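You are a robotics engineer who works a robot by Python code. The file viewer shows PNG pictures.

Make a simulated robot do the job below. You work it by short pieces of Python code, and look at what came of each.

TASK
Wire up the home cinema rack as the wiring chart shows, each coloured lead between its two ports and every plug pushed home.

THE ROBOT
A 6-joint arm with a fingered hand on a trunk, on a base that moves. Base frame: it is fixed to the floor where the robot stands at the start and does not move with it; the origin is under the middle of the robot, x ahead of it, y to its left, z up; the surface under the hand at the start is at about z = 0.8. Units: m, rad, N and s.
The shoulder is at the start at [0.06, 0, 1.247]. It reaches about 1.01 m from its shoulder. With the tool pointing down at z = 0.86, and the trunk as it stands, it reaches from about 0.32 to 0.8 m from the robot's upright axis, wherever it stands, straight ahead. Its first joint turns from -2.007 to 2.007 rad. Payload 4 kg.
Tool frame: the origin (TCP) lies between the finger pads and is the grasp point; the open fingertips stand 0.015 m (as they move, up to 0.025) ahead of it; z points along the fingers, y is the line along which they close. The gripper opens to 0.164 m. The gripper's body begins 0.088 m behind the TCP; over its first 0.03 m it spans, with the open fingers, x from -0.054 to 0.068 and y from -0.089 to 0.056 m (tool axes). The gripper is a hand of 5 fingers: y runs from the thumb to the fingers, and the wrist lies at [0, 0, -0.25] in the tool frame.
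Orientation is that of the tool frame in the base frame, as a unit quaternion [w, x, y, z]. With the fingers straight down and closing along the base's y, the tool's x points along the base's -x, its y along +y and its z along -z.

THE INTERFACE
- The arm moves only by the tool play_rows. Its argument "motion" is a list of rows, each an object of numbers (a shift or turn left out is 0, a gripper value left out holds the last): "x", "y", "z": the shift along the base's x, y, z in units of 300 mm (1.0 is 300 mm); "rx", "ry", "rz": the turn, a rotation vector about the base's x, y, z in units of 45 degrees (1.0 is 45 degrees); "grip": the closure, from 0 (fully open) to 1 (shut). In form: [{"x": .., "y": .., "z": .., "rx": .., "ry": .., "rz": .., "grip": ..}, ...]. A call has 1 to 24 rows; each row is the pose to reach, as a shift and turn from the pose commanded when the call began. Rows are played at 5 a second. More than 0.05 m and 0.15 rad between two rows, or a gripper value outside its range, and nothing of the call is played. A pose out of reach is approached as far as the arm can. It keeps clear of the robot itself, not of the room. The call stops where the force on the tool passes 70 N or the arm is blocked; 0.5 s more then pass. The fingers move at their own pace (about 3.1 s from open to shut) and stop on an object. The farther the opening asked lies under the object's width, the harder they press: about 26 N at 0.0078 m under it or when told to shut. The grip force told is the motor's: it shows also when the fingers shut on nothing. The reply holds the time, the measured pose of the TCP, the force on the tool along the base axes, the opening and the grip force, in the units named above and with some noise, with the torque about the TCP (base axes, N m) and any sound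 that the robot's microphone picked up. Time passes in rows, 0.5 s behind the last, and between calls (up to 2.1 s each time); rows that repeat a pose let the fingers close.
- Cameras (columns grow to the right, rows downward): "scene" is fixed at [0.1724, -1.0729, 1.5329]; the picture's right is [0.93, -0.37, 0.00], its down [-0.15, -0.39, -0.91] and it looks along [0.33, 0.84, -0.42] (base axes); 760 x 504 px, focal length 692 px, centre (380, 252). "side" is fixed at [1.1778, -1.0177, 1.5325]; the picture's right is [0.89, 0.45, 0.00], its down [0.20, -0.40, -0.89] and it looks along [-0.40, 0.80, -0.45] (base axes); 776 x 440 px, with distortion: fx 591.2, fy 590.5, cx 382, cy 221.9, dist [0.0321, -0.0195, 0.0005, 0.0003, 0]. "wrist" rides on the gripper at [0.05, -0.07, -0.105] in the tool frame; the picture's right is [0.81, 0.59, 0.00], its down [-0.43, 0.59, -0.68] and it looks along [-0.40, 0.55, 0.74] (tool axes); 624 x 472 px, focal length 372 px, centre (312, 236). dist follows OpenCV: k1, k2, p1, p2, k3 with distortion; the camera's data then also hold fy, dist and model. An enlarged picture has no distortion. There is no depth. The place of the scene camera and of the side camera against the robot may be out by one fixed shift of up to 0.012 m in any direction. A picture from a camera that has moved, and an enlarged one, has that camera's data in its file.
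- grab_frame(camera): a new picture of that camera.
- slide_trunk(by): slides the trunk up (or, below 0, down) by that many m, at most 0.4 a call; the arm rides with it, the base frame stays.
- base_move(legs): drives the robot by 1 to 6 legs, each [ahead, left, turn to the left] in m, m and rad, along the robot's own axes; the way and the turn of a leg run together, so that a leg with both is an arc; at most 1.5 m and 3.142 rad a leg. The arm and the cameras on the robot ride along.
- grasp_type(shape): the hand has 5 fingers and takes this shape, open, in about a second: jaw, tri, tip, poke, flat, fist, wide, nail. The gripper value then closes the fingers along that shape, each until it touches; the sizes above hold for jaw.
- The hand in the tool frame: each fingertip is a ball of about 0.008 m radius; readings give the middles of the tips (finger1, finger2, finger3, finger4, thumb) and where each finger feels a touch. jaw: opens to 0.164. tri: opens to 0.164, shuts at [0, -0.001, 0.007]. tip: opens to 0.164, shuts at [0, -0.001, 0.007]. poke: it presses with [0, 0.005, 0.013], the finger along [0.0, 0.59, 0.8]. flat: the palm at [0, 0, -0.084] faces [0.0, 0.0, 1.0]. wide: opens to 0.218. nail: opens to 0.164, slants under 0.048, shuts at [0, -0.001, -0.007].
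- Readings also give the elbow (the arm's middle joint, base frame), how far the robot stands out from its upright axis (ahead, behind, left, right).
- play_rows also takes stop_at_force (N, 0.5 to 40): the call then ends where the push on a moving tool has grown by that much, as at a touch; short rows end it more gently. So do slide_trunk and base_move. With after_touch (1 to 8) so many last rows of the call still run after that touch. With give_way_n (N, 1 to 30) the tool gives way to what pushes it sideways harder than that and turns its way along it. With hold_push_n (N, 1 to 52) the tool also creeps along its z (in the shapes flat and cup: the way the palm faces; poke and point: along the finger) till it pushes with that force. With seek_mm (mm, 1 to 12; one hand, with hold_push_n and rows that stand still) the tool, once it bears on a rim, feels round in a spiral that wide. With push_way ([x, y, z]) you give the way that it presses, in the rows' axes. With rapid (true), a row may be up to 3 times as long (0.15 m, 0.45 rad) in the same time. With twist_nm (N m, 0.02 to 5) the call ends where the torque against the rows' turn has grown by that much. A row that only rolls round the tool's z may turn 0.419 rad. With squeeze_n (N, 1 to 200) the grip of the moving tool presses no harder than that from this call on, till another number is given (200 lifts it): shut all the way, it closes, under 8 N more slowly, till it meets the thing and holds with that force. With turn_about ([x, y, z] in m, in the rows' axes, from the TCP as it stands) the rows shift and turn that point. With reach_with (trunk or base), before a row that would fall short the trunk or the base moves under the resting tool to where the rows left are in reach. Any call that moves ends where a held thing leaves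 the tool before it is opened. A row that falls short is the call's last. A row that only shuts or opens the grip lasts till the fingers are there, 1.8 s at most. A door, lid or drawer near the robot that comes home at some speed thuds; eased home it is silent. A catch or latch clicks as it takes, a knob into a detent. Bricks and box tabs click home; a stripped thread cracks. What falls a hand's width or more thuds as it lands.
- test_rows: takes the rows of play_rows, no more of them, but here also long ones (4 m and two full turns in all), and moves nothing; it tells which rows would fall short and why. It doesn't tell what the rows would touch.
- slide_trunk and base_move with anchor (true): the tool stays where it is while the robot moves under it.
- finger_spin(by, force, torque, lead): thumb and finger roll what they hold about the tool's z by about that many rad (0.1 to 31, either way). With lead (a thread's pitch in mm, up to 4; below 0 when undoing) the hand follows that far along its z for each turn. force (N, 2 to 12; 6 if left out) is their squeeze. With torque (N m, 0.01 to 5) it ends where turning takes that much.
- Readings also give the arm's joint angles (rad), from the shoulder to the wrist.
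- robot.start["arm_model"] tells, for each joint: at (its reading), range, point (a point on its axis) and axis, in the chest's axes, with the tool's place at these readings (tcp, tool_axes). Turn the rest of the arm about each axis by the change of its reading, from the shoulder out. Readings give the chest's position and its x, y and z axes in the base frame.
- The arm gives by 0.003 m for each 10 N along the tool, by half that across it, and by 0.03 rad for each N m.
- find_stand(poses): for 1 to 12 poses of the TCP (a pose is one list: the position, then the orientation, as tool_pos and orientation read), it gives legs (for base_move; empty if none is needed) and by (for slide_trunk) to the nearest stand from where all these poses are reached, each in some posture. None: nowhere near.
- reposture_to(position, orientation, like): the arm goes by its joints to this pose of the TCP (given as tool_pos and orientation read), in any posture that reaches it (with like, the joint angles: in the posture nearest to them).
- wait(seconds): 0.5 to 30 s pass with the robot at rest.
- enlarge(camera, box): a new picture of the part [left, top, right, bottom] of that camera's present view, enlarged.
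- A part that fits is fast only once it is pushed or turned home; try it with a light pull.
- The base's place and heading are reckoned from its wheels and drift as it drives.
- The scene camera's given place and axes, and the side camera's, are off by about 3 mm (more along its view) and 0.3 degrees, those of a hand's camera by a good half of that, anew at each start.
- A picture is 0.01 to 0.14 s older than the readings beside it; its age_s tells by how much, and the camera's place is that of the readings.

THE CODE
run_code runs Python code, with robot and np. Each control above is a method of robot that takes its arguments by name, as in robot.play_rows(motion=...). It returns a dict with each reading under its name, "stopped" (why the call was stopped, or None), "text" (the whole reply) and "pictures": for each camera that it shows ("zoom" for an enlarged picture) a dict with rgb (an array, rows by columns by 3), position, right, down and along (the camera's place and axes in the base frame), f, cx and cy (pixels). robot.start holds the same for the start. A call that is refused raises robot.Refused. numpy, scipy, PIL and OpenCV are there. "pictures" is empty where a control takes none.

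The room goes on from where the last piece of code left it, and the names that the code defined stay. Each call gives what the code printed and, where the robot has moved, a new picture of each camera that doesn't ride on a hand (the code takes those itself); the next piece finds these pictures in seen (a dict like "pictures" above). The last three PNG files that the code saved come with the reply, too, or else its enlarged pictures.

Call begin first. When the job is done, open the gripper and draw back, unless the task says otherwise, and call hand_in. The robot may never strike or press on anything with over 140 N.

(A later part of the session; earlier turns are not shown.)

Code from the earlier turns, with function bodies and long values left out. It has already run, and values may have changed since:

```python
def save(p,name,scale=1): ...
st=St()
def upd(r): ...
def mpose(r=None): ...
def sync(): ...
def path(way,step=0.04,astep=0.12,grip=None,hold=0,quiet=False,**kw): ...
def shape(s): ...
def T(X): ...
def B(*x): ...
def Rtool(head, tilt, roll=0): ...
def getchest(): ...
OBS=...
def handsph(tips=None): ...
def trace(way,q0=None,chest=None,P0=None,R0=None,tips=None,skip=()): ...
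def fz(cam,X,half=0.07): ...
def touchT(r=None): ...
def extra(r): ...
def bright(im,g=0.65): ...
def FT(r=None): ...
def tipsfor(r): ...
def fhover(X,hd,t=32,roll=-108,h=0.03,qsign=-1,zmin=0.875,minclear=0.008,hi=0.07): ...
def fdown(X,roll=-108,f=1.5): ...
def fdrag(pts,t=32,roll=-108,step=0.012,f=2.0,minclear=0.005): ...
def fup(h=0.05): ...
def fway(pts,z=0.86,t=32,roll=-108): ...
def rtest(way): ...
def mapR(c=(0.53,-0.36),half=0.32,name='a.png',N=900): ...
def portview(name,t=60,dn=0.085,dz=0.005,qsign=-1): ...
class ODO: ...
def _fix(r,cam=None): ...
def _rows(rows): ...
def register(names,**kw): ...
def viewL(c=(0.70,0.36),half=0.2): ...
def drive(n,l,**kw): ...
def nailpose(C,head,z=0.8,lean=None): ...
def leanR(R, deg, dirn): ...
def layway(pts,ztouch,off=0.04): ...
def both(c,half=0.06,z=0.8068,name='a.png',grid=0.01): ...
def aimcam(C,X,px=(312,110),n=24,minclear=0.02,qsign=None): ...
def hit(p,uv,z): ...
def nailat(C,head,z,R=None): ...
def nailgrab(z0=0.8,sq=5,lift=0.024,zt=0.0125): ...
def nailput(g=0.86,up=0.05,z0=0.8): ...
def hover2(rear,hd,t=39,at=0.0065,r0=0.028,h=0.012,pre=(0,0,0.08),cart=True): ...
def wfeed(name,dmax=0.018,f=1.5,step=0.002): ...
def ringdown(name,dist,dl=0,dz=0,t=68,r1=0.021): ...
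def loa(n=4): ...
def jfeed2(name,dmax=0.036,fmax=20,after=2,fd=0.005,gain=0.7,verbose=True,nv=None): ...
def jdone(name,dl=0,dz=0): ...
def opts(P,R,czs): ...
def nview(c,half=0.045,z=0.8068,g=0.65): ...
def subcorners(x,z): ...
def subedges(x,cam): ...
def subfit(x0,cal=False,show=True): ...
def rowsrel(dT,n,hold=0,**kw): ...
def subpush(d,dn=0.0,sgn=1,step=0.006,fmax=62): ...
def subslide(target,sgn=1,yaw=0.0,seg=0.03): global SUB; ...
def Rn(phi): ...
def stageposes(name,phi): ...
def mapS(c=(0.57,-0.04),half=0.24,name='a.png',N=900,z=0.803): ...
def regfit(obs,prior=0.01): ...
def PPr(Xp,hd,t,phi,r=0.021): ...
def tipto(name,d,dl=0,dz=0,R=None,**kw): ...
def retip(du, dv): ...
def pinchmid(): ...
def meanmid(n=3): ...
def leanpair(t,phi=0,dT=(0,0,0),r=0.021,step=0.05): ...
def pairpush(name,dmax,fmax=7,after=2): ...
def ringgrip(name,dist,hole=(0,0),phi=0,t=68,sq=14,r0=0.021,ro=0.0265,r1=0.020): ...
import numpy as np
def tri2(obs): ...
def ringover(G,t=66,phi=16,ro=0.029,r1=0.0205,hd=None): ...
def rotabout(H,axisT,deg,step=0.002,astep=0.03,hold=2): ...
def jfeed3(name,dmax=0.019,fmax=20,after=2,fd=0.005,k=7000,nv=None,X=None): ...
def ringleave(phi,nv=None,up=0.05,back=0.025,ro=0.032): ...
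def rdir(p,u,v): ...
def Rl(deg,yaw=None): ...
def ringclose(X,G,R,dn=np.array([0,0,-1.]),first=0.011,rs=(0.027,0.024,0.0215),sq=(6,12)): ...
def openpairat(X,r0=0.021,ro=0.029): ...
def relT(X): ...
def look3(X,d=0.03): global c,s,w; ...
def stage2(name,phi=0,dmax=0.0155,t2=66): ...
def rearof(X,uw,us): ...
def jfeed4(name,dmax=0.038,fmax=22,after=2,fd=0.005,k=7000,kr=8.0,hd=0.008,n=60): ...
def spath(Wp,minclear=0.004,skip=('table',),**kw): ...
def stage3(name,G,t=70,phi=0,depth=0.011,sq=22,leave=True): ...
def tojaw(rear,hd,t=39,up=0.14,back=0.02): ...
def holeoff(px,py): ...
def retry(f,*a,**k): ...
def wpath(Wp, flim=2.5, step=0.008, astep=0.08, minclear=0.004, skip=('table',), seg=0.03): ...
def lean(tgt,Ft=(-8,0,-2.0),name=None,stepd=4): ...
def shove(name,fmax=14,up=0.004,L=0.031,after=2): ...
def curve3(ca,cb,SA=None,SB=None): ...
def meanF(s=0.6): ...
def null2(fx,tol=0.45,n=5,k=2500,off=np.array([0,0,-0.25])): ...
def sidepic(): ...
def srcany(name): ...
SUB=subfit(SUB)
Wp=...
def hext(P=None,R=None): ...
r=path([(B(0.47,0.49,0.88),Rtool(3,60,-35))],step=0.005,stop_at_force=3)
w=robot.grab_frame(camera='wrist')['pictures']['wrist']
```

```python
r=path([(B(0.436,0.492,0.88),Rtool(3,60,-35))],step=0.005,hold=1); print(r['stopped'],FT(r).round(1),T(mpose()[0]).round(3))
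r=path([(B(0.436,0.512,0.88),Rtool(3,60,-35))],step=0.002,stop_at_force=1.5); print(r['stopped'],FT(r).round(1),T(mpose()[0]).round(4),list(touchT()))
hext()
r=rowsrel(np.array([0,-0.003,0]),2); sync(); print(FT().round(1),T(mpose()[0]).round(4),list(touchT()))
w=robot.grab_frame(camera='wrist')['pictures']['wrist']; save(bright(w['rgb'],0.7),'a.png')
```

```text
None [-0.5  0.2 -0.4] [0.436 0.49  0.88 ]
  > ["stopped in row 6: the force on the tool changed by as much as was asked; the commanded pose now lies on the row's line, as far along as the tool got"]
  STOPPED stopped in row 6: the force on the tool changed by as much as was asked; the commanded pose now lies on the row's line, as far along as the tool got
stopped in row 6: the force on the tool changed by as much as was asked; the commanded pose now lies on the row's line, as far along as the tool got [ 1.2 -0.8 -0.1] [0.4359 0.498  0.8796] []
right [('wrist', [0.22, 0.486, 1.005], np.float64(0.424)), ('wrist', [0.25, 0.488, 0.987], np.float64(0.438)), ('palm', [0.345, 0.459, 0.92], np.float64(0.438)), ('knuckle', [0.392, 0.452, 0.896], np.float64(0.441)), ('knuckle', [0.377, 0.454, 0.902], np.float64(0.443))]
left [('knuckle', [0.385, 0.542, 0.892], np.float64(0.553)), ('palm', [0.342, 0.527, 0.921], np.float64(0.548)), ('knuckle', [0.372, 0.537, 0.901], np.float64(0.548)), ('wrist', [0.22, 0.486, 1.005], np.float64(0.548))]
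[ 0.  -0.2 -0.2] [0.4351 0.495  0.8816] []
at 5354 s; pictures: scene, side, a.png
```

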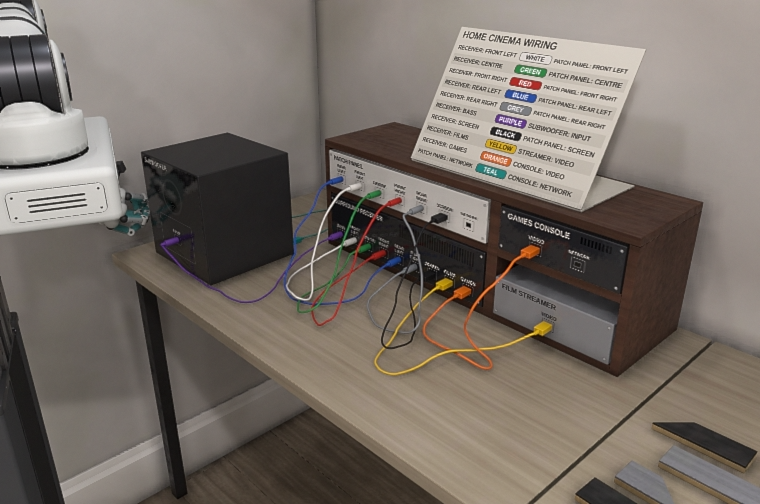

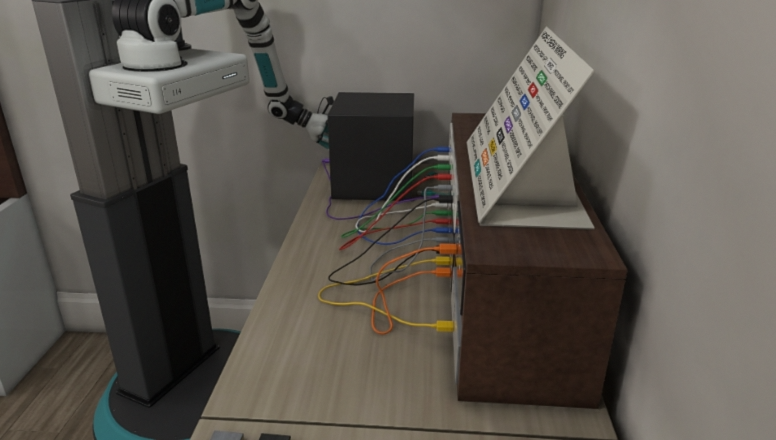

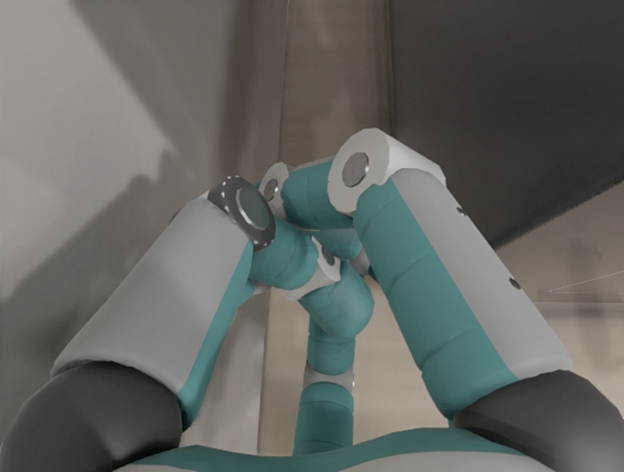

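```python
F0=meanF(); print(F0)
for i in range(9):
    r=rowsrel(np.array([0,0.002,0]),1,hold=3); F=T(r['mean force']); print(F.round(1),T(mpose()[0]).round(4),list(touchT()))
    if F[1]<-1.2: break
sync()
w=robot.grab_frame(camera='wrist')['pictures']['wrist']; save(bright(w['rgb'],0.7),'a.png')
```

```text
[0.0353 0.0073 0.17  ]
[-0.1  0.3 -0.1] [0.4356 0.4972 0.8807] []
[ 0.4 -2.9  0.4] [0.4355 0.4977 0.8804] [4]
at 5357 s; pictures: scene, side, a.png
```

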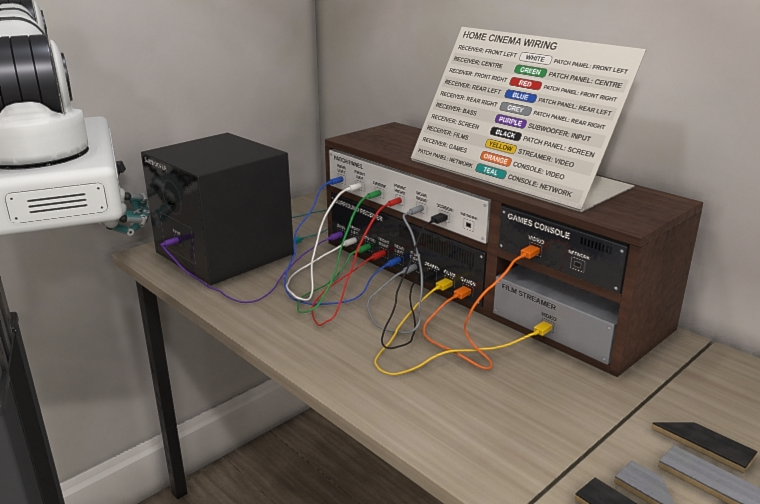

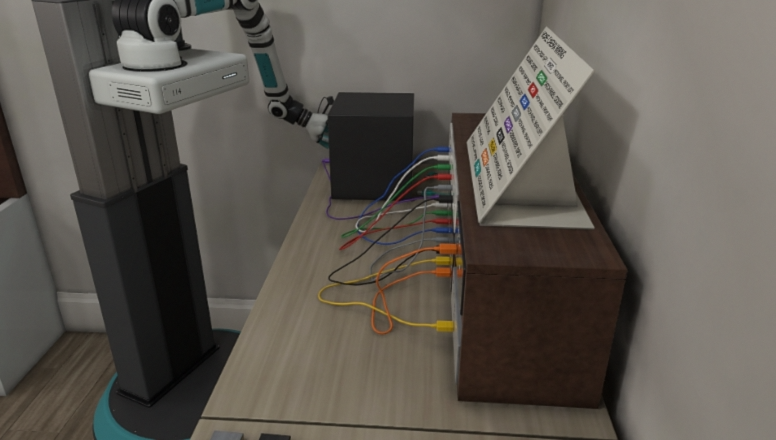

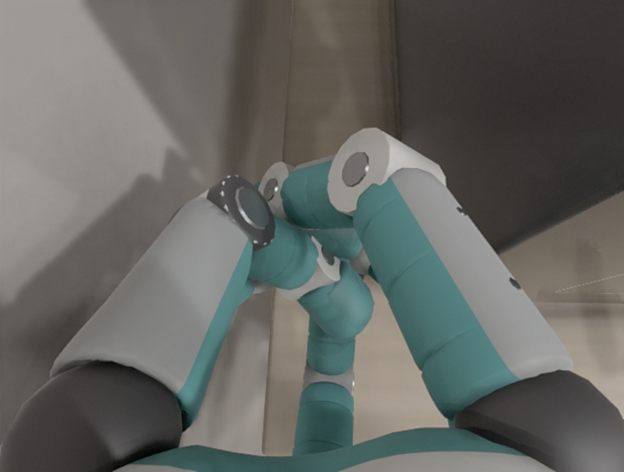

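```python
r=path([(B(0.425,0.488,0.88),Rtool(3,60,-35))],step=0.005,hold=1); print(FT(r).round(1), r['opening'], r.get('grip force'))
OBS['lwall']=([-3.0,0.553,0.0],[3,1,3])
for ro in (-17,-53):
    print(ro); hext(B(0.44,0.494,0.88),Rtool(1,60,ro)); print(trace([(B(0.425,0.488,0.88),Rtool(1,60,ro))]))
print(r['text'])
```

```text
[-0.9  1.  -0.6] 0.0001 None
-17
right [('wrist', [0.224, 0.49, 1.005], np.float64(0.428)), ('cam', [0.388, 0.462, 1.015], np.float64(0.438)), ('wrist', [0.254, 0.491, 0.988], np.float64(0.441)), ('palm', [0.364, 0.463, 0.948], np.float64(0.442)), ('palm', [0.343, 0.464, 0.911], np.float64(0.443))]
left [('knuckle', [0.399, 0.542, 0.905], np.float64(0.553)), ('wrist', [0.224, 0.49, 1.005], np.float64(0.552)), ('palm', [0.353, 0.528, 0.931], np.float64(0.549)), ('knuckle', [0.384, 0.538, 0.913], np.float64(0.549))]
{'q': array([-1.66,  1.37,  0.  ,  1.42,  1.48, -0.98,  2.44]), 'margin': 0.3, 'maxstep': 0.05, 'err': 0.0, 'clear': {'table': (0.051, 'knuckle'), 'sub': (0.01, 'knuckle'), 'lwall': (0.006, 'knuckle')}}
-53
right [('wrist', [0.224, 0.49, 1.005], np.float64(0.428)), ('palm', [0.354, 0.456, 0.929], np.float64(0.435)), ('knuckle', [0.401, 0.449, 0.909], np.float64(0.438)), ('knuckle', [0.386, 0.451, 0.914], np.float64(0.44)), ('wrist', [0.254, 0.491, 0.988], np.float64(0.441))]
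left [('wrist', [0.224, 0.49, 1.005], np.float64(0.552)), ('cam', [0.387, 0.522, 1.016], np.float64(0.546)), ('knuckle', [0.384, 0.534, 0.88], np.float64(0.545)), ('palm', [0.343, 0.522, 0.912], np.float64(0.543))]
{'q': array([-1.66,  1.37,  0.  ,  1.42,  1.48, -0.98,  1.81]), 'margin': 0.3, 'maxstep': 0.07, 'err': 0.0, 'clear': {'table': (0.052, 'knuckle'), 'sub': (0.014, 'knuckle'), 'lwall': (0.007, 'wrist')}}
time: 5358.6
tool_pos: [0.2203, 0.6093, 0.8814]
orientation: [-0.319, 0.834, -0.228, 0.389]
force: [-1.2, 0.6, -0.6]
moment: [-0.02, 0.01, 0.05]
opening: 0.0001
grip_force: 0.0
shape: fist
fingertips: [[-0.0118, -0.0156, -0.0183], [0.0064, -0.012, -0.0178], [0.0065, 0.0035, -0.0178], [-0.0003, -0.0013, -0.0154], [0.0005, 0.0163, -0.0331]]
joint angles: [-1.658, 1.363, 0.0, 1.452, 1.424, -0.974, 2.154]
elbow: [0.0356, 0.3501, 1.3756]
joints allow a turn about the tool's z of: [0.873, -5.061]
trunk travel left (down, up): [-0.87, 0.12]
robot x, y, heading: [0.001, -0.0005, -0.011]
stands out: [0.308, 0.337, 0.654, 0.308]
chest position: [0.0005, 0.0029, 1.3412]
chest axes: [[0.9999, -0.011, 0.0005], [0.011, 0.9999, -0.0034], [-0.0004, 0.0034, 1.0]]
at 5359 s; pictures: scene, side
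```

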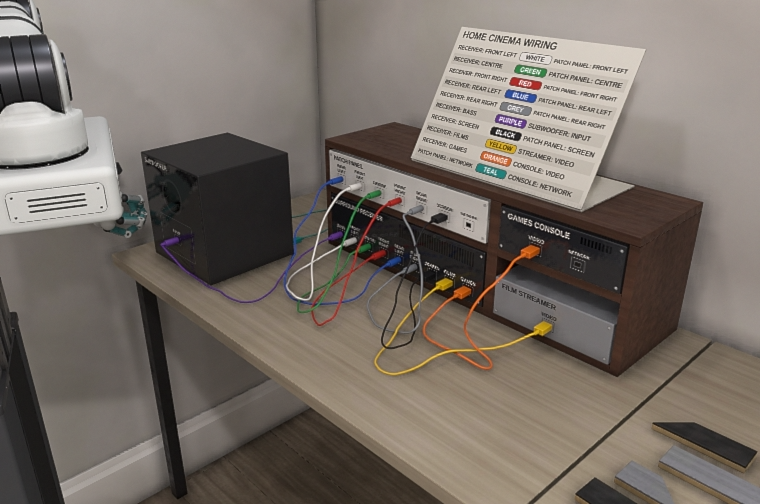

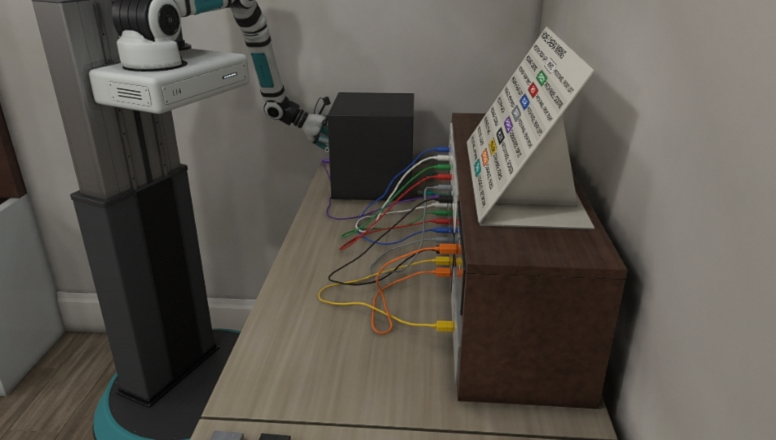

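```python
r=path([(B(0.35,0.47,0.89),Rtool(3,60,-35))],step=0.015,hold=1); print(FT(r).round(1),np.round(r['joint angles'],2))
shape('flat'); sync(); print(st.r['fingertips'])
hext(B(0.47,0.492,0.87),Rtool(2,60,-35)); hext(B(0.47,0.492,0.87),Rtool(2,60,-25))
w=robot.grab_frame(camera='wrist')['pictures']['wrist']; save(bright(w['rgb'],0.7),'a.png')
z=fz('side',B(0.33,0.47,0.92),0.16); save(bright(z['rgb'],0.7),'b.png')
```

```text
[ 0.3 -0.2  0.4] [-1.8   1.3   0.    1.6   1.5  -1.02  2.25]
[[0.0243, -0.0037, 0.0158], [0.0138, 0.0211, 0.0155], [-0.0134, 0.0221, 0.0166], [-0.026, -0.0019, 0.0143], [0.0, 0.0257, -0.01]]
right [('wrist', [0.254, 0.484, 0.995], np.float64(0.422)), ('palm', [0.379, 0.455, 0.91], np.float64(0.434)), ('wrist', [0.284, 0.486, 0.978], np.float64(0.436)), ('knuckle', [0.436, 0.447, 0.873], np.float64(0.436)), ('knuckle', [0.416, 0.449, 0.886], np.float64(0.438))]
left [('wrist', [0.254, 0.484, 0.995], np.float64(0.546)), ('knuckle', [0.432, 0.535, 0.872], np.float64(0.546)), ('palm', [0.377, 0.523, 0.911], np.float64(0.544)), ('knuckle', [0.413, 0.531, 0.886], np.float64(0.542))]
right [('wrist', [0.254, 0.484, 0.995], np.float64(0.422)), ('wrist', [0.284, 0.486, 0.978], np.float64(0.436)), ('palm', [0.376, 0.457, 0.905], np.float64(0.436)), ('knuckle', [0.432, 0.45, 0.866], np.float64(0.439)), ('knuckle', [0.412, 0.452, 0.88], np.float64(0.441))]
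left [('knuckle', [0.435, 0.538, 0.879], np.float64(0.549)), ('wrist', [0.254, 0.484, 0.995], np.float64(0.546)), ('palm', [0.38, 0.525, 0.916], np.float64(0.546)), ('knuckle', [0.416, 0.533, 0.892], np.float64(0.544))]
at 5362 s; pictures: scene, side, a.png, b.png
```

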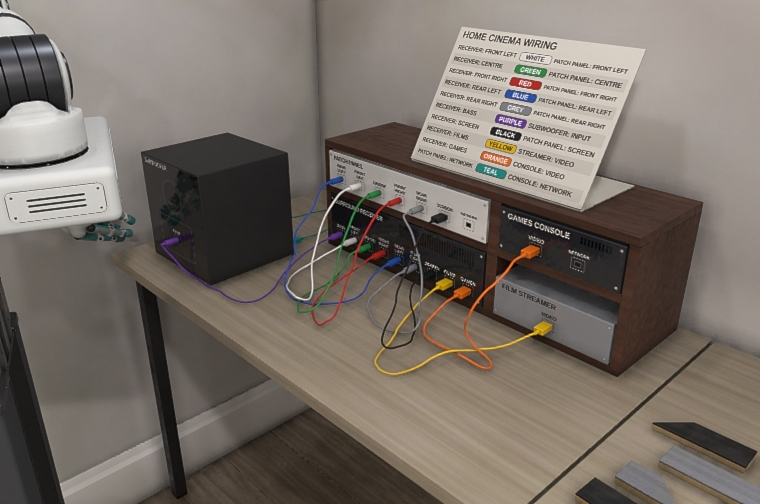

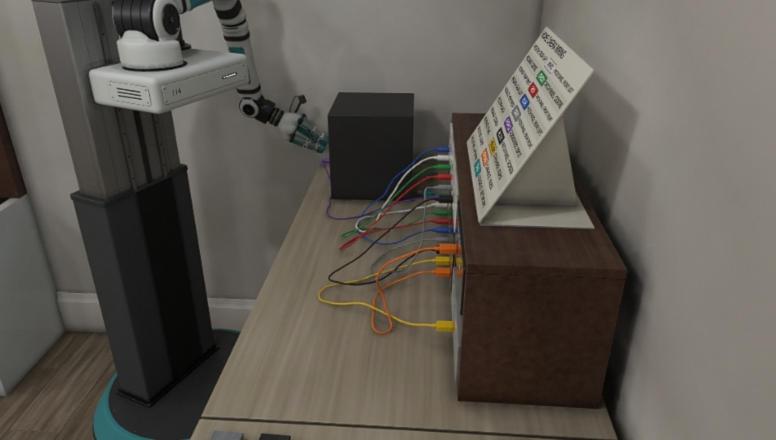

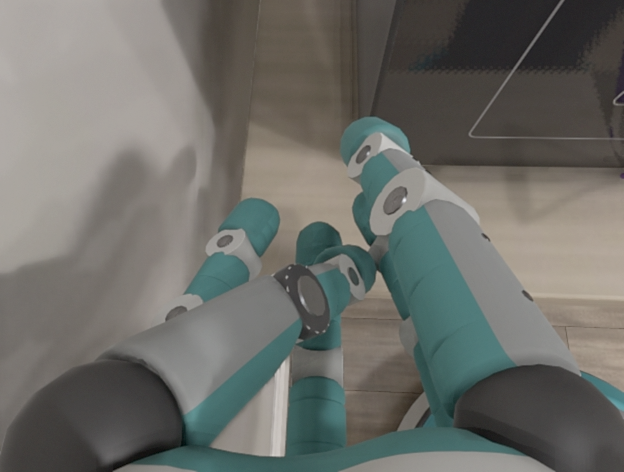

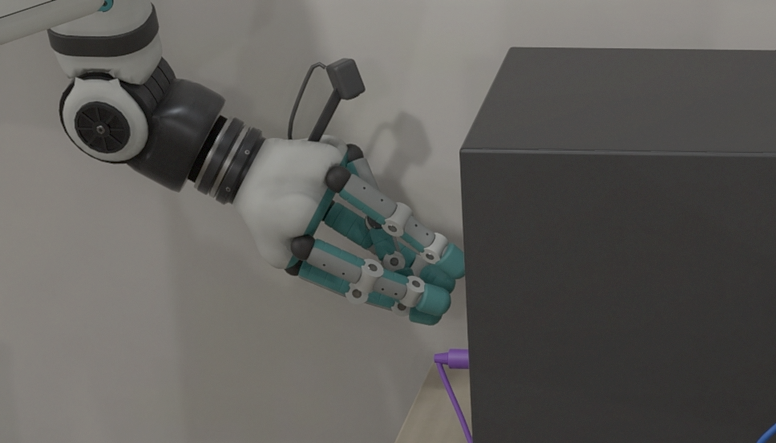

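```python
Rf=Rtool(2,60,-32)
r=path([(B(0.37,0.492,0.875),Rf)],step=0.006,stop_at_force=3); print(r['stopped'],FT(r).round(1),T(mpose()[0]).round(3),list(touchT()))
if not r['stopped']:
    r=path([(B(0.49,0.494,0.875),Rf)],step=0.006,stop_at_force=3); print(r['stopped'],FT(r).round(1),T(mpose()[0]).round(3),touchT())
w=robot.grab_frame(camera='wrist')['pictures']['wrist']; save(bright(w['rgb'],0.7),'a.png')
z=fz('side',B(0.4,0.47,0.92),0.16); save(bright(z['rgb'],0.7),'b.png')
```

```text
None [ 0.   0.6 -1.1] [0.371 0.491 0.876] []
  > ["stopped in row 19: the force on the tool changed by as much as was asked; the commanded pose now lies on the row's line, as far along as the tool got"]
  STOPPED stopped in row 19: the force on the tool changed by as much as was asked; the commanded pose now lies on the row's line, as far along as the tool got
stopped in row 19: the force on the tool changed by as much as was asked; the commanded pose now lies on the row's line, as far along as the tool got [-0.7  2.4 -0.3] [0.47  0.495 0.875] {2: [0.4171, 0.4455, 0.8905]}
at 5369 s; pictures: scene, side, a.png, b.png
```

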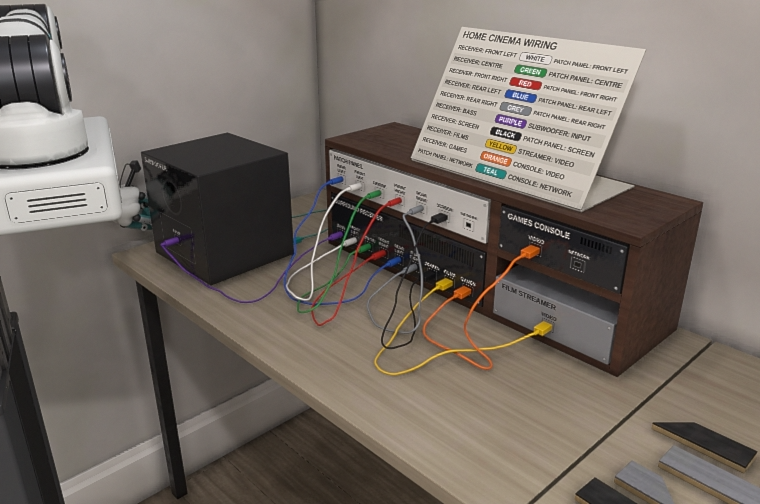

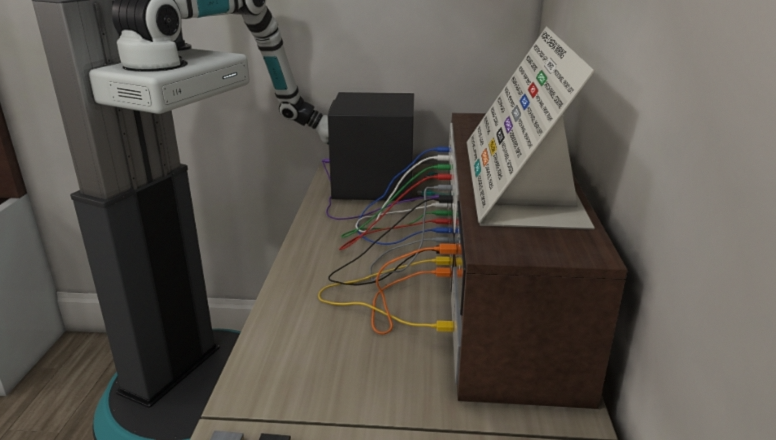

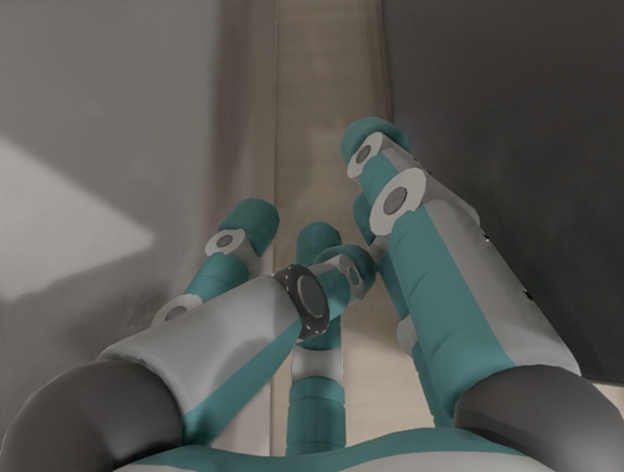

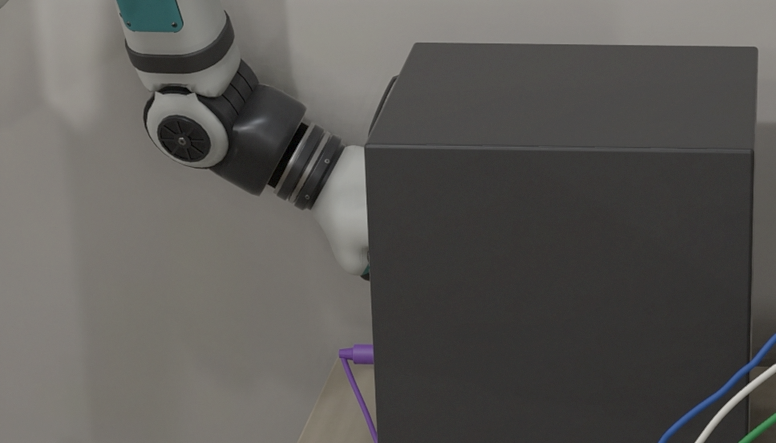

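```python
for i in range(7):
    r=rowsrel(np.array([0,-0.004,0]),2,hold=1); F=FT(r); print(F.round(1),T(mpose()[0]).round(4),touchT(),np.round(r['fingertips'][1],3),r['stopped'] or '',extra(r) or '')
    if np.linalg.norm(F)>45 or r['stopped']: break
SUB=subfit(SUB+[0,-0.005,0.02])
w=robot.grab_frame(camera='wrist')['pictures']['wrist']; save(bright(w['rgb'],0.7),'a.png')
```

```text
[ 0.9 12.7 -1.8] [0.471  0.4948 0.8759] {2: [0.4169, 0.4458, 0.8892]} [0.01  0.018 0.015]  
[ 2.6 20.3 -5. ] [0.4705 0.4926 0.8752] {2: [0.416, 0.4442, 0.8888]} [0.012 0.02  0.015]  
[ 2.2 26.4 -7.3] [0.4707 0.4923 0.8762] {2: [0.4169, 0.4454, 0.8894]} [0.014 0.022 0.016]  
[-0.4 28.4 -8.2] [0.4696 0.488  0.8756] {2: [0.4173, 0.4446, 0.8906]} [0.013 0.02  0.015]  
[-2.  36.9 -2.5] [0.4679 0.4889 0.8794] {2: [0.4227, 0.4385, 0.8849]} [0.013 0.019 0.014]  
[-4.6 36.6 -3.2] [0.4674 0.4827 0.8792] {2: [0.4172, 0.4335, 0.8901]} [0.016 0.024 0.016]  
[-8.3 34.2 -5.1] [0.4663 0.478  0.8767] {2: [0.4121, 0.4354, 0.8906]} [0.014 0.02  0.016]  
sub [0.542  0.3165] yaw 3.5
at 5376 s; pictures: scene, side, b.png, a.png
```

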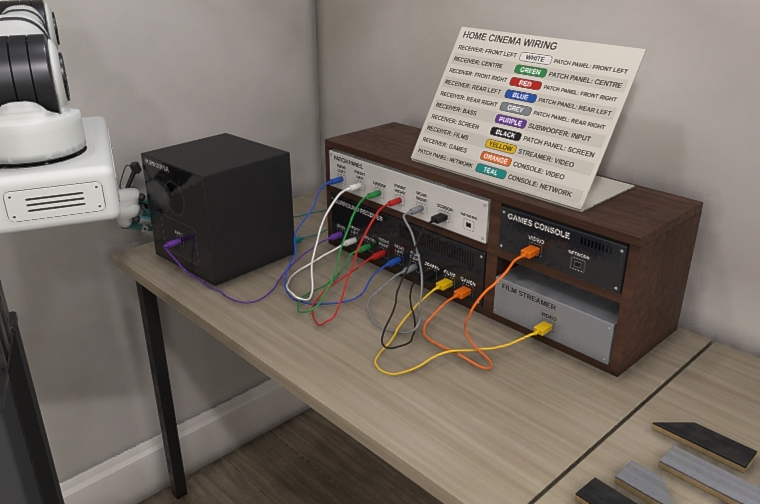

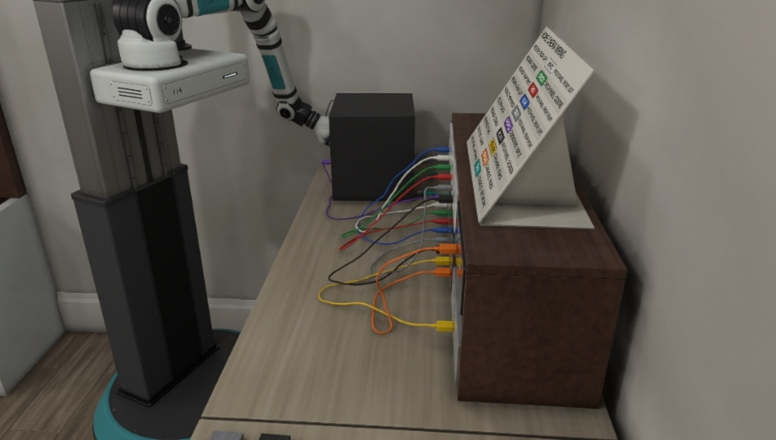

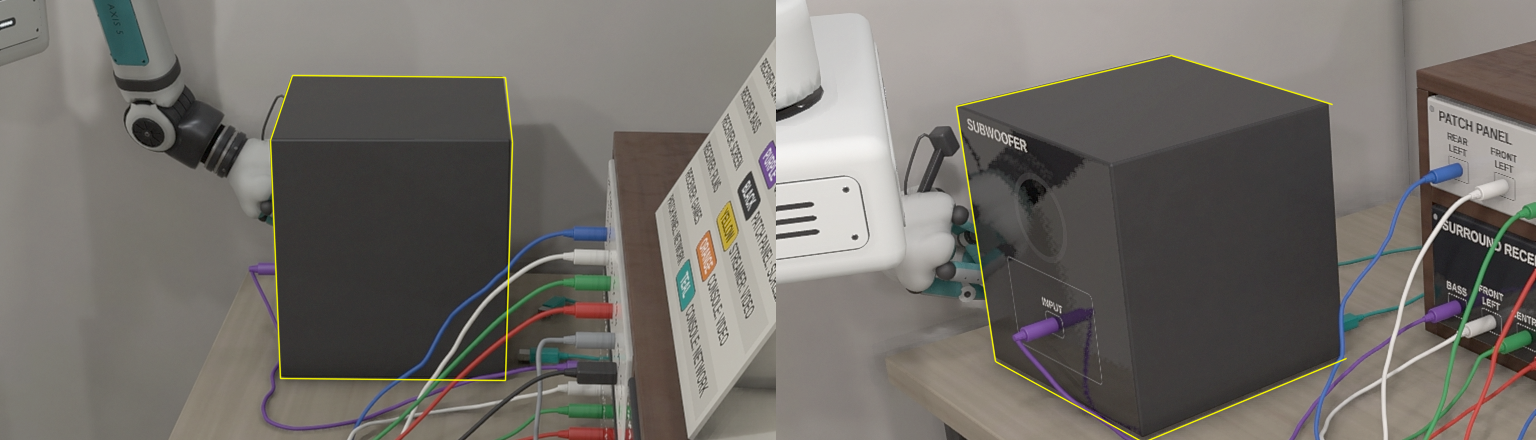

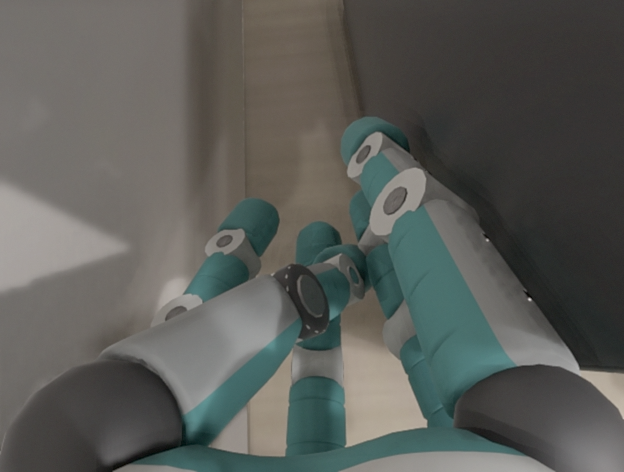

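```python
for i in range(4):
    r=rowsrel(np.array([0,-0.004,0]),2,hold=1); F=FT(r); print(F.round(1),T(mpose()[0]).round(4),touchT(),r['stopped'] or '',extra(r) or '')
    if np.linalg.norm(F)>50 or r['stopped']: break
r=rowsrel(np.array([0,0.022,0]),5,hold=1); sync(); print(FT().round(1),T(st.P).round(4),touchT())
SUB=subfit(SUB+[0,-0.007,0.06])
print(subcorners(SUB,0).round(3))
```

```text
[-7.2 38.  -0.2] [0.4642 0.4763 0.8788] {2: [0.4217, 0.4283, 0.8849]}  
[-9.4 40.9  1.2] [0.4649 0.4746 0.8812] {2: [0.4217, 0.4269, 0.8849]}  
[-10.5  39.2  -0.3] [0.464  0.4695 0.8799] {2: [0.4194, 0.4224, 0.8872]}  
[-14.   39.   -0.5] [0.4635 0.465  0.8794] {2: [0.4221, 0.4201, 0.8847]}  
[-3.9  8.2  1.8] [0.4678 0.4738 0.8765] {2: [0.43, 0.4222, 0.8835]}
sub [0.5438 0.3079] yaw 7.1
[[0.44  0.169 0.   ]
 [0.678 0.199 0.   ]
 [0.647 0.447 0.   ]
 [0.409 0.417 0.   ]]
at 5381 s; pictures: scene, side, b.png
```

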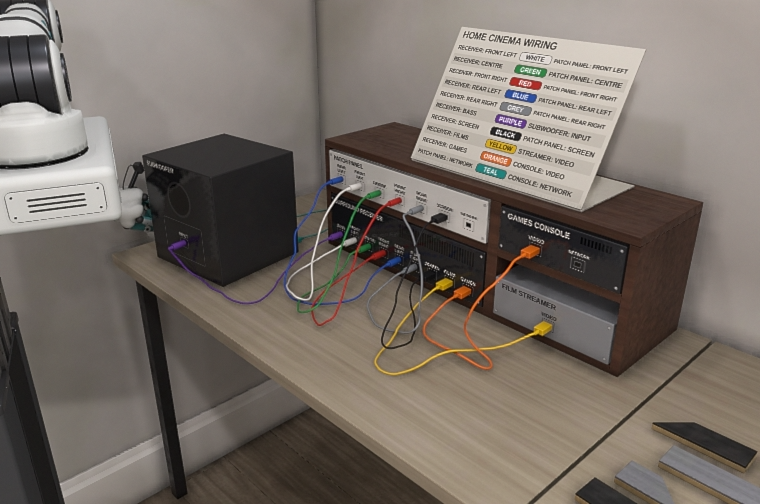

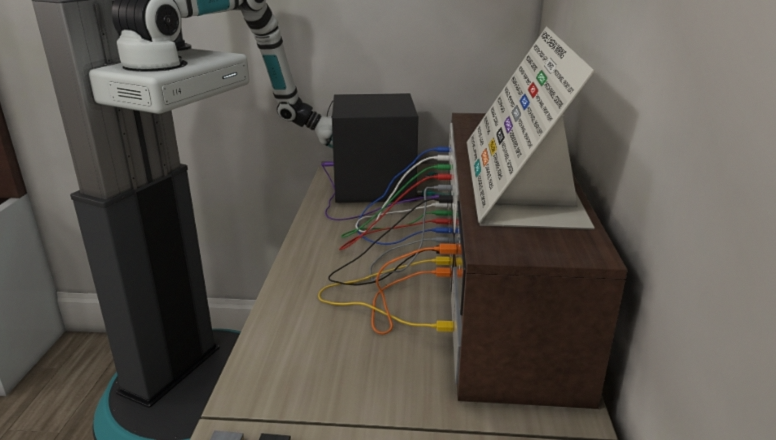

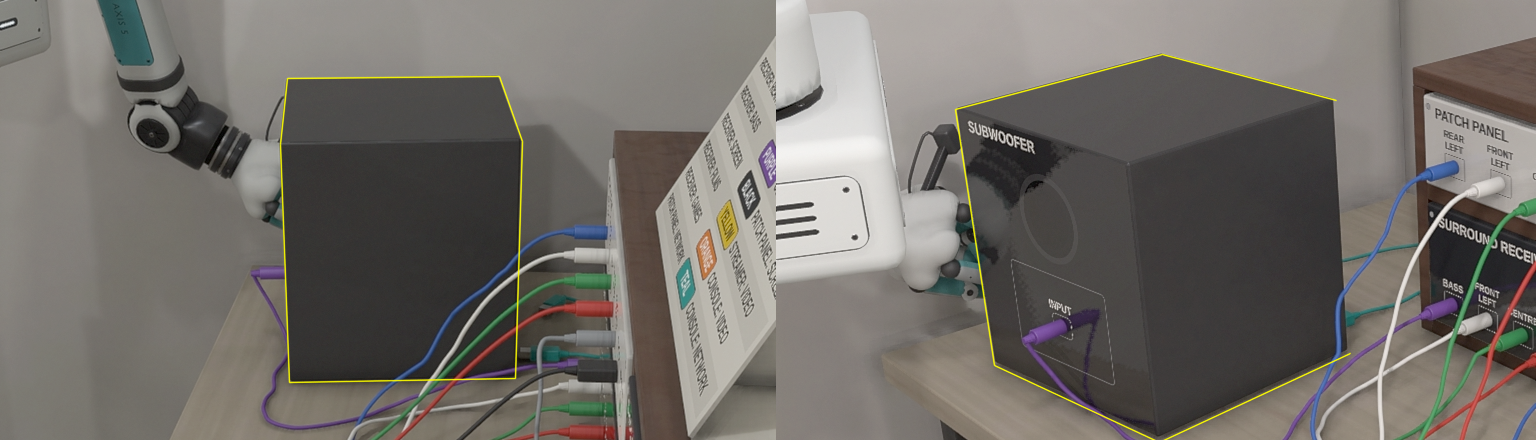

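```python
Rf=Rtool(1,60,-32)
print(trace([(B(0.47,0.488,0.875),Rf),(B(0.595,0.491,0.872),Rf)],skip=('sub',)))
r=path([(B(0.47,0.488,0.875),Rf)],step=0.005,astep=0.02,hold=1); print(r['stopped'],FT(r).round(1),T(mpose()[0]).round(3),touchT(),r['robot x, y, heading'])
r=path([(B(0.595,0.491,0.872),Rf)],step=0.006,stop_at_force=3); print(r['stopped'],FT(r).round(1),T(mpose()[0]).round(3),touchT(),np.round(r['joint angles'],2))
w=robot.grab_frame(camera='wrist')['pictures']['wrist']; save(bright(w['rgb'],0.7),'a.png')
```

```text
{'q': array([-1.39,  1.52,  0.  ,  1.06,  1.38, -0.83,  1.94]), 'margin': 0.38, 'maxstep': 0.07, 'err': 0.0, 'clear': {'table': (0.033, 'knuckle'), 'lwall': (0.004, 'wrist')}}
None [-0.5 -0.4  0.7] [0.472 0.487 0.872] {} [0.001, -0.0006, -0.011]
None [-0.   0.8 -0.1] [0.597 0.49  0.87 ] {} [-1.38  1.51  0.    1.08  1.36 -0.82  1.96]
at 5388 s; pictures: scene, side, a.png
```

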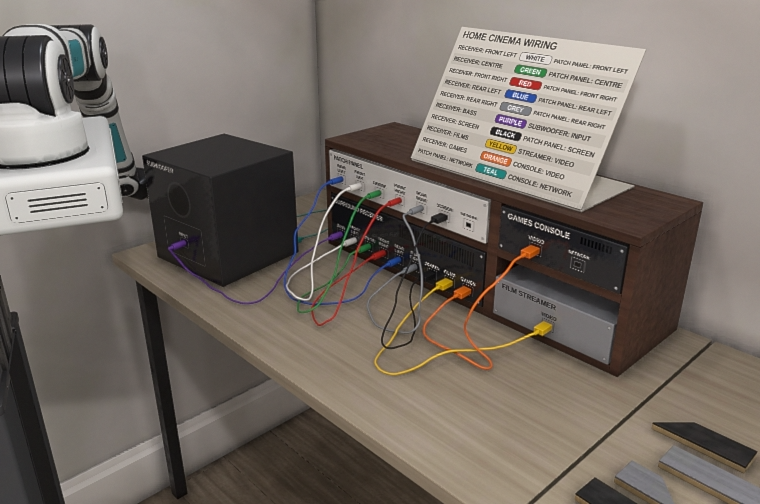

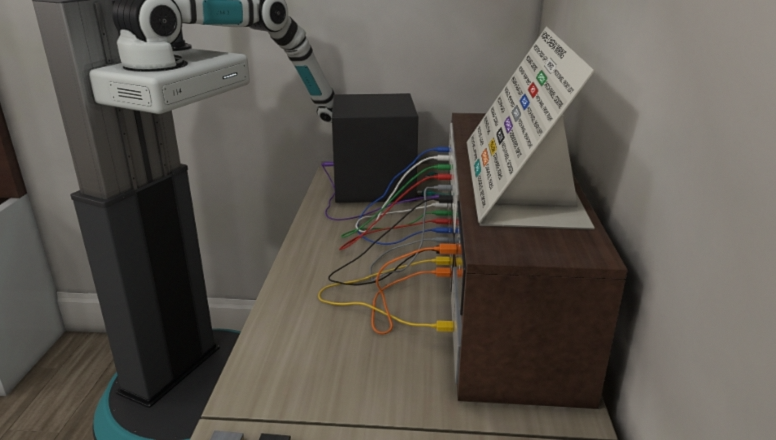

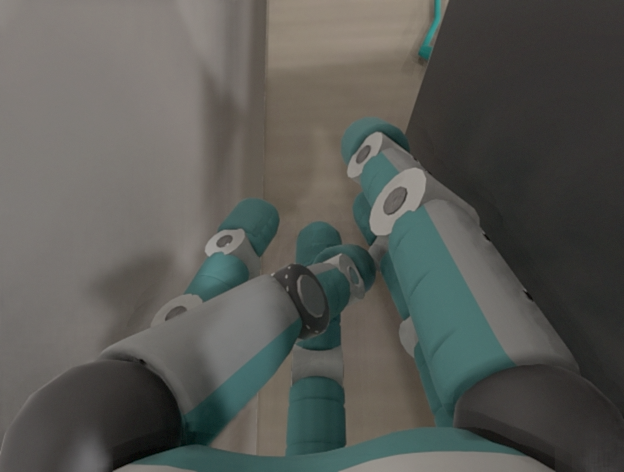

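```python
def spush(n,dl=-0.005,dn=0.0,rz=0.0,fmax=60):
    for i in range(n):
        d=B(np.array([dn,dl,0]))/0.3
        rows=[{'x':float(d[0]*k),'y':float(d[1]*k),'rz':float(rz/45*k)} for k in (0.5,1,1)]
        r=upd(robot.play_rows(motion=rows)); F=FT(r); Pm,Rm=mpose(); z=T(Rm[:,2])
        print(F.round(0),T(Pm).round(3),'h',round(np.degrees(np.arctan2(z[1],z[0])),1),{k:np.round(v,3).tolist() for k,v in touchT().items()},r['stopped'] or '',extra(r) or '')
        if np.linalg.norm(F)>fmax or r['stopped']: break
spush(9)
SUB=subfit(SUB+[0,-0.018,-0.02])
w=robot.grab_frame(camera='wrist')['pictures']['wrist']; save(bright(w['rgb'],0.7),'a.png')
```

```text
[ 1.  8. -1.] [0.598 0.487 0.871] h 1.0 {}  
[ 3. 17. -4.] [0.598 0.484 0.871] h 0.1 {2: [0.547, 0.435, 0.883]}  
[ 6. 28. -6.] [0.598 0.484 0.871] h -1.3 {2: [0.532, 0.435, 0.893]}  
[  6.  38. -10.] [0.599 0.481 0.873] h -1.8 {2: [0.549, 0.437, 0.884]}  
[ 4. 43. -8.] [0.595 0.478 0.872] h -1.9 {2: [0.551, 0.434, 0.88]}  
[ 2. 47. -6.] [0.595 0.476 0.874] h -1.1 {2: [0.554, 0.43, 0.879]}  
[ 0. 43. -7.] [0.594 0.47  0.874] h -1.1 {2: [0.553, 0.425, 0.878]}  
[ 0. 50. -8.] [0.595 0.467 0.874] h -1.1 {2: [0.555, 0.422, 0.879]}  
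[-1. 45. -5.] [0.594 0.462 0.875] h -0.8 {2: [0.554, 0.416, 0.88]}  
sub [0.5426 0.2858] yaw 7.3
at 5397 s; pictures: scene, side, b.png, a.png
```

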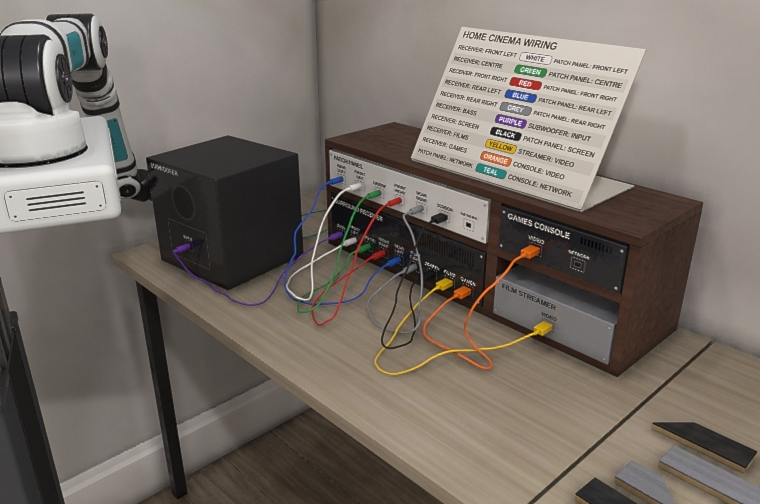

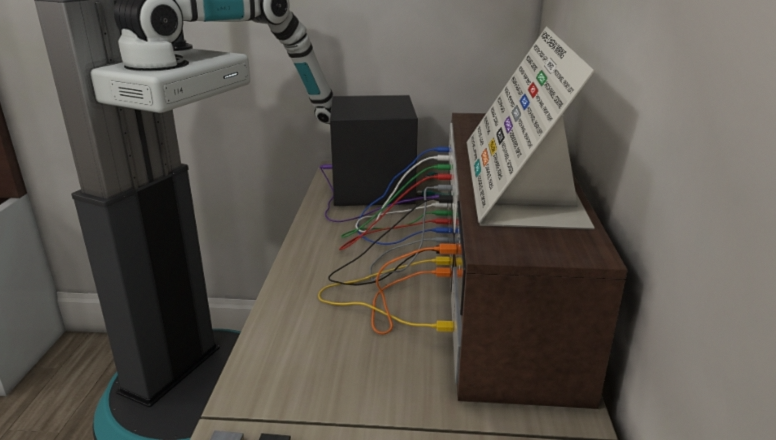

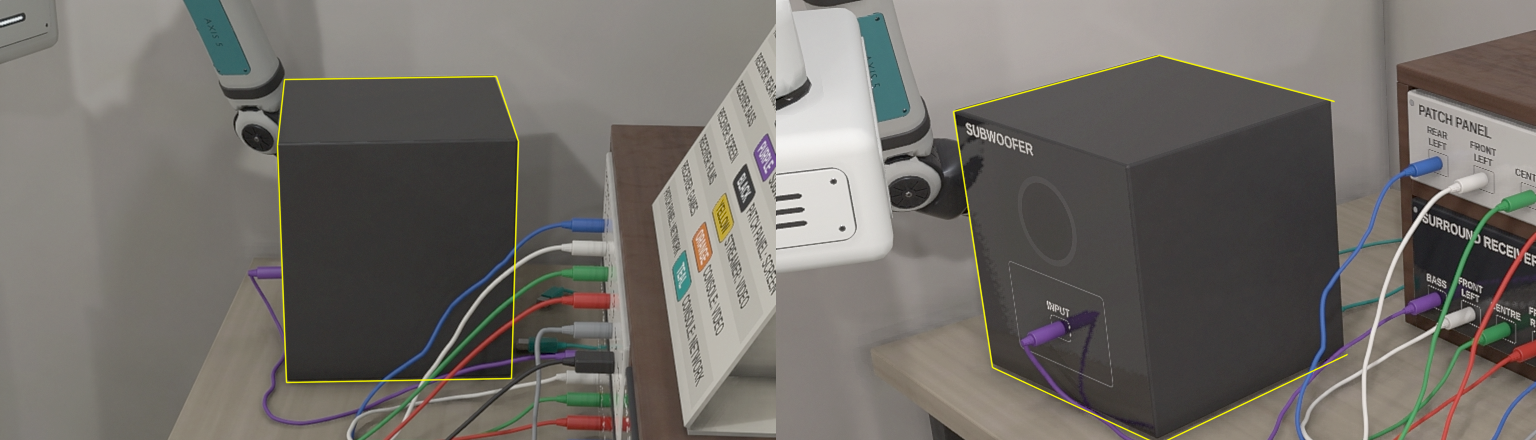

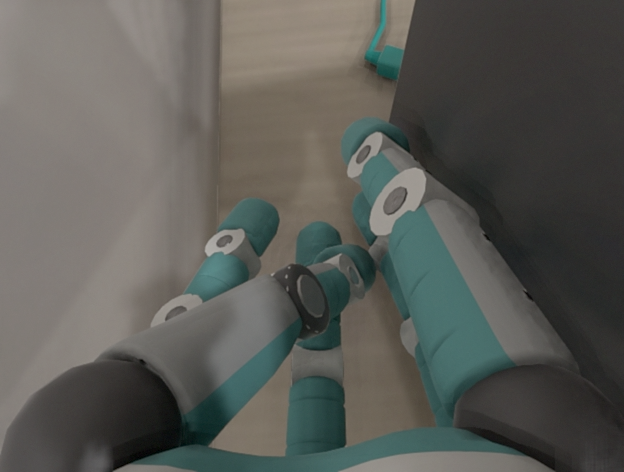

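```python
r=rowsrel(np.array([0,0.028,0]),6,hold=1); sync(); print(FT().round(1),T(st.P).round(4),touchT())
r=path([(B(0.612,0.474,0.872),Rtool(-2,60,-32))],step=0.005,astep=0.02,stop_at_force=4); print(r['stopped'],FT(r).round(1),T(mpose()[0]).round(3),touchT())
spush(11)
SUB=subfit(SUB+[0,-0.03,-0.05])
```

```text
[-1.1  3.3  0.9] [0.5974 0.4706 0.87  ] {}
None [0.3 0.6 0.2] [0.612 0.475 0.871] {}
[ 0. -0. -0.] [0.613 0.471 0.872] h -1.6 {}  
[-1. -0.  0.] [0.613 0.465 0.872] h -1.6 {}  
[ 1.  5. -0.] [0.613 0.462 0.872] h -2.2 {2: [0.572, 0.417, 0.876]}  
[ 3. 17. -3.] [0.613 0.461 0.874] h -2.6 {2: [0.571, 0.418, 0.878]}  
[ 3. 27. -8.] [0.612 0.459 0.874] h -3.6 {2: [0.57, 0.417, 0.879]}  
[ 6. 41. -7.] [0.613 0.46  0.874] h -3.3 {2: [0.57, 0.418, 0.879]}  
[ 6. 48. -7.] [0.612 0.458 0.876] h -3.7 {2: [0.57, 0.416, 0.881]}  
[ 4. 50. -6.] [0.611 0.454 0.876] h -3.3 {2: [0.568, 0.412, 0.88]}  
[ 2. 47. -6.] [0.611 0.448 0.876] h -3.4 {2: [0.568, 0.403, 0.882]}  
[ 3. 47. -6.] [0.611 0.443 0.877] h -3.5 {2: [0.568, 0.401, 0.884]}  
[ 3. 49. -3.] [0.61  0.438 0.878] h -3.8 {2: [0.568, 0.394, 0.884]}  
sub [0.5406 0.2651] yaw 5.8
at 5411 s; pictures: scene, side, b.png
```

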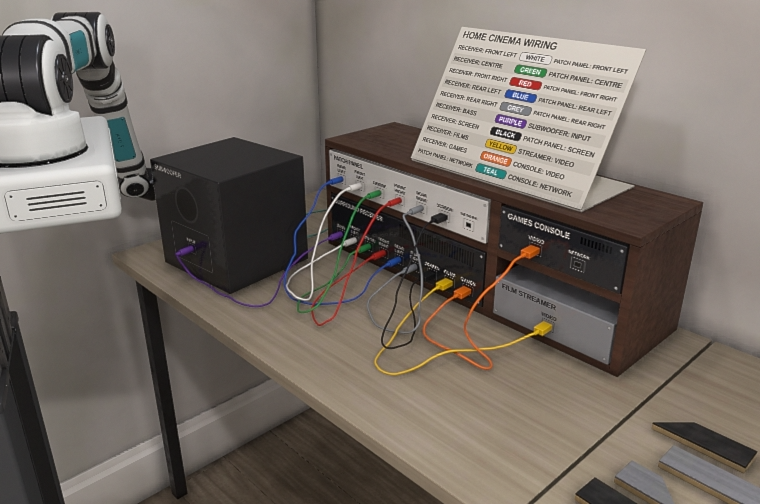

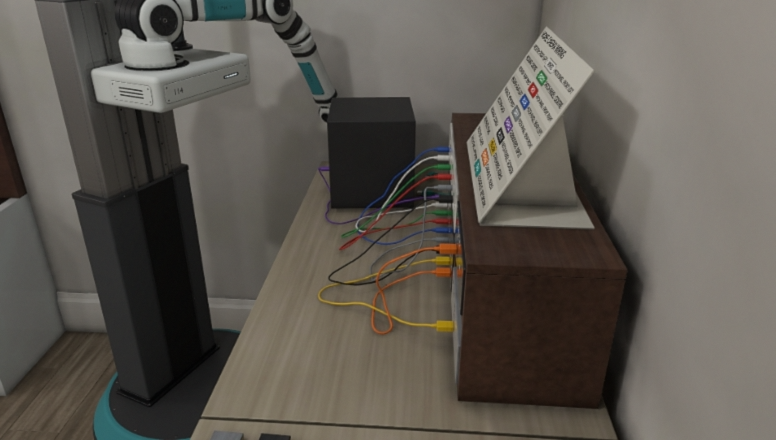

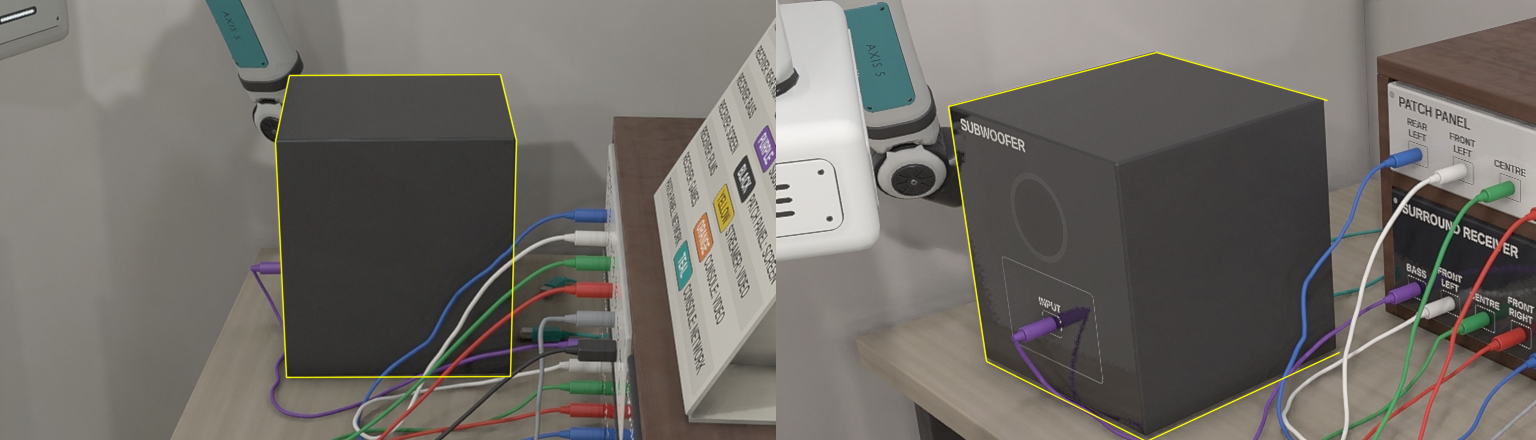

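```python
spush(6,rz=-0.6)
SUB=subfit(SUB+[0,-0.028,-0.035])
z=fz('scene',B(0.62,0.05,0.9),0.17); save(bright(z['rgb'],0.7),'a.png')
```

```text
[ 5. 44. -3.] [0.61  0.432 0.876] h -5.2 {2: [0.568, 0.391, 0.882]}  
[ 5. 50. -1.] [0.611 0.429 0.879] h -5.0 {2: [0.568, 0.388, 0.884]}  
[ 4. 51. -2.] [0.611 0.425 0.879] h -5.9 {2: [0.567, 0.384, 0.885]}  
[ 4. 52. -3.] [0.612 0.421 0.879] h -6.3 {2: [0.568, 0.38, 0.884]}  
[ 5. 52. -3.] [0.612 0.416 0.879] h -6.9 {2: [0.567, 0.376, 0.884]}  
[ 5. 51. -3.] [0.612 0.411 0.878] h -7.3 {2: [0.567, 0.371, 0.884]}  
sub [0.5387 0.2422] yaw 4.2
at 5418 s; pictures: scene, side, b.png, a.png
```

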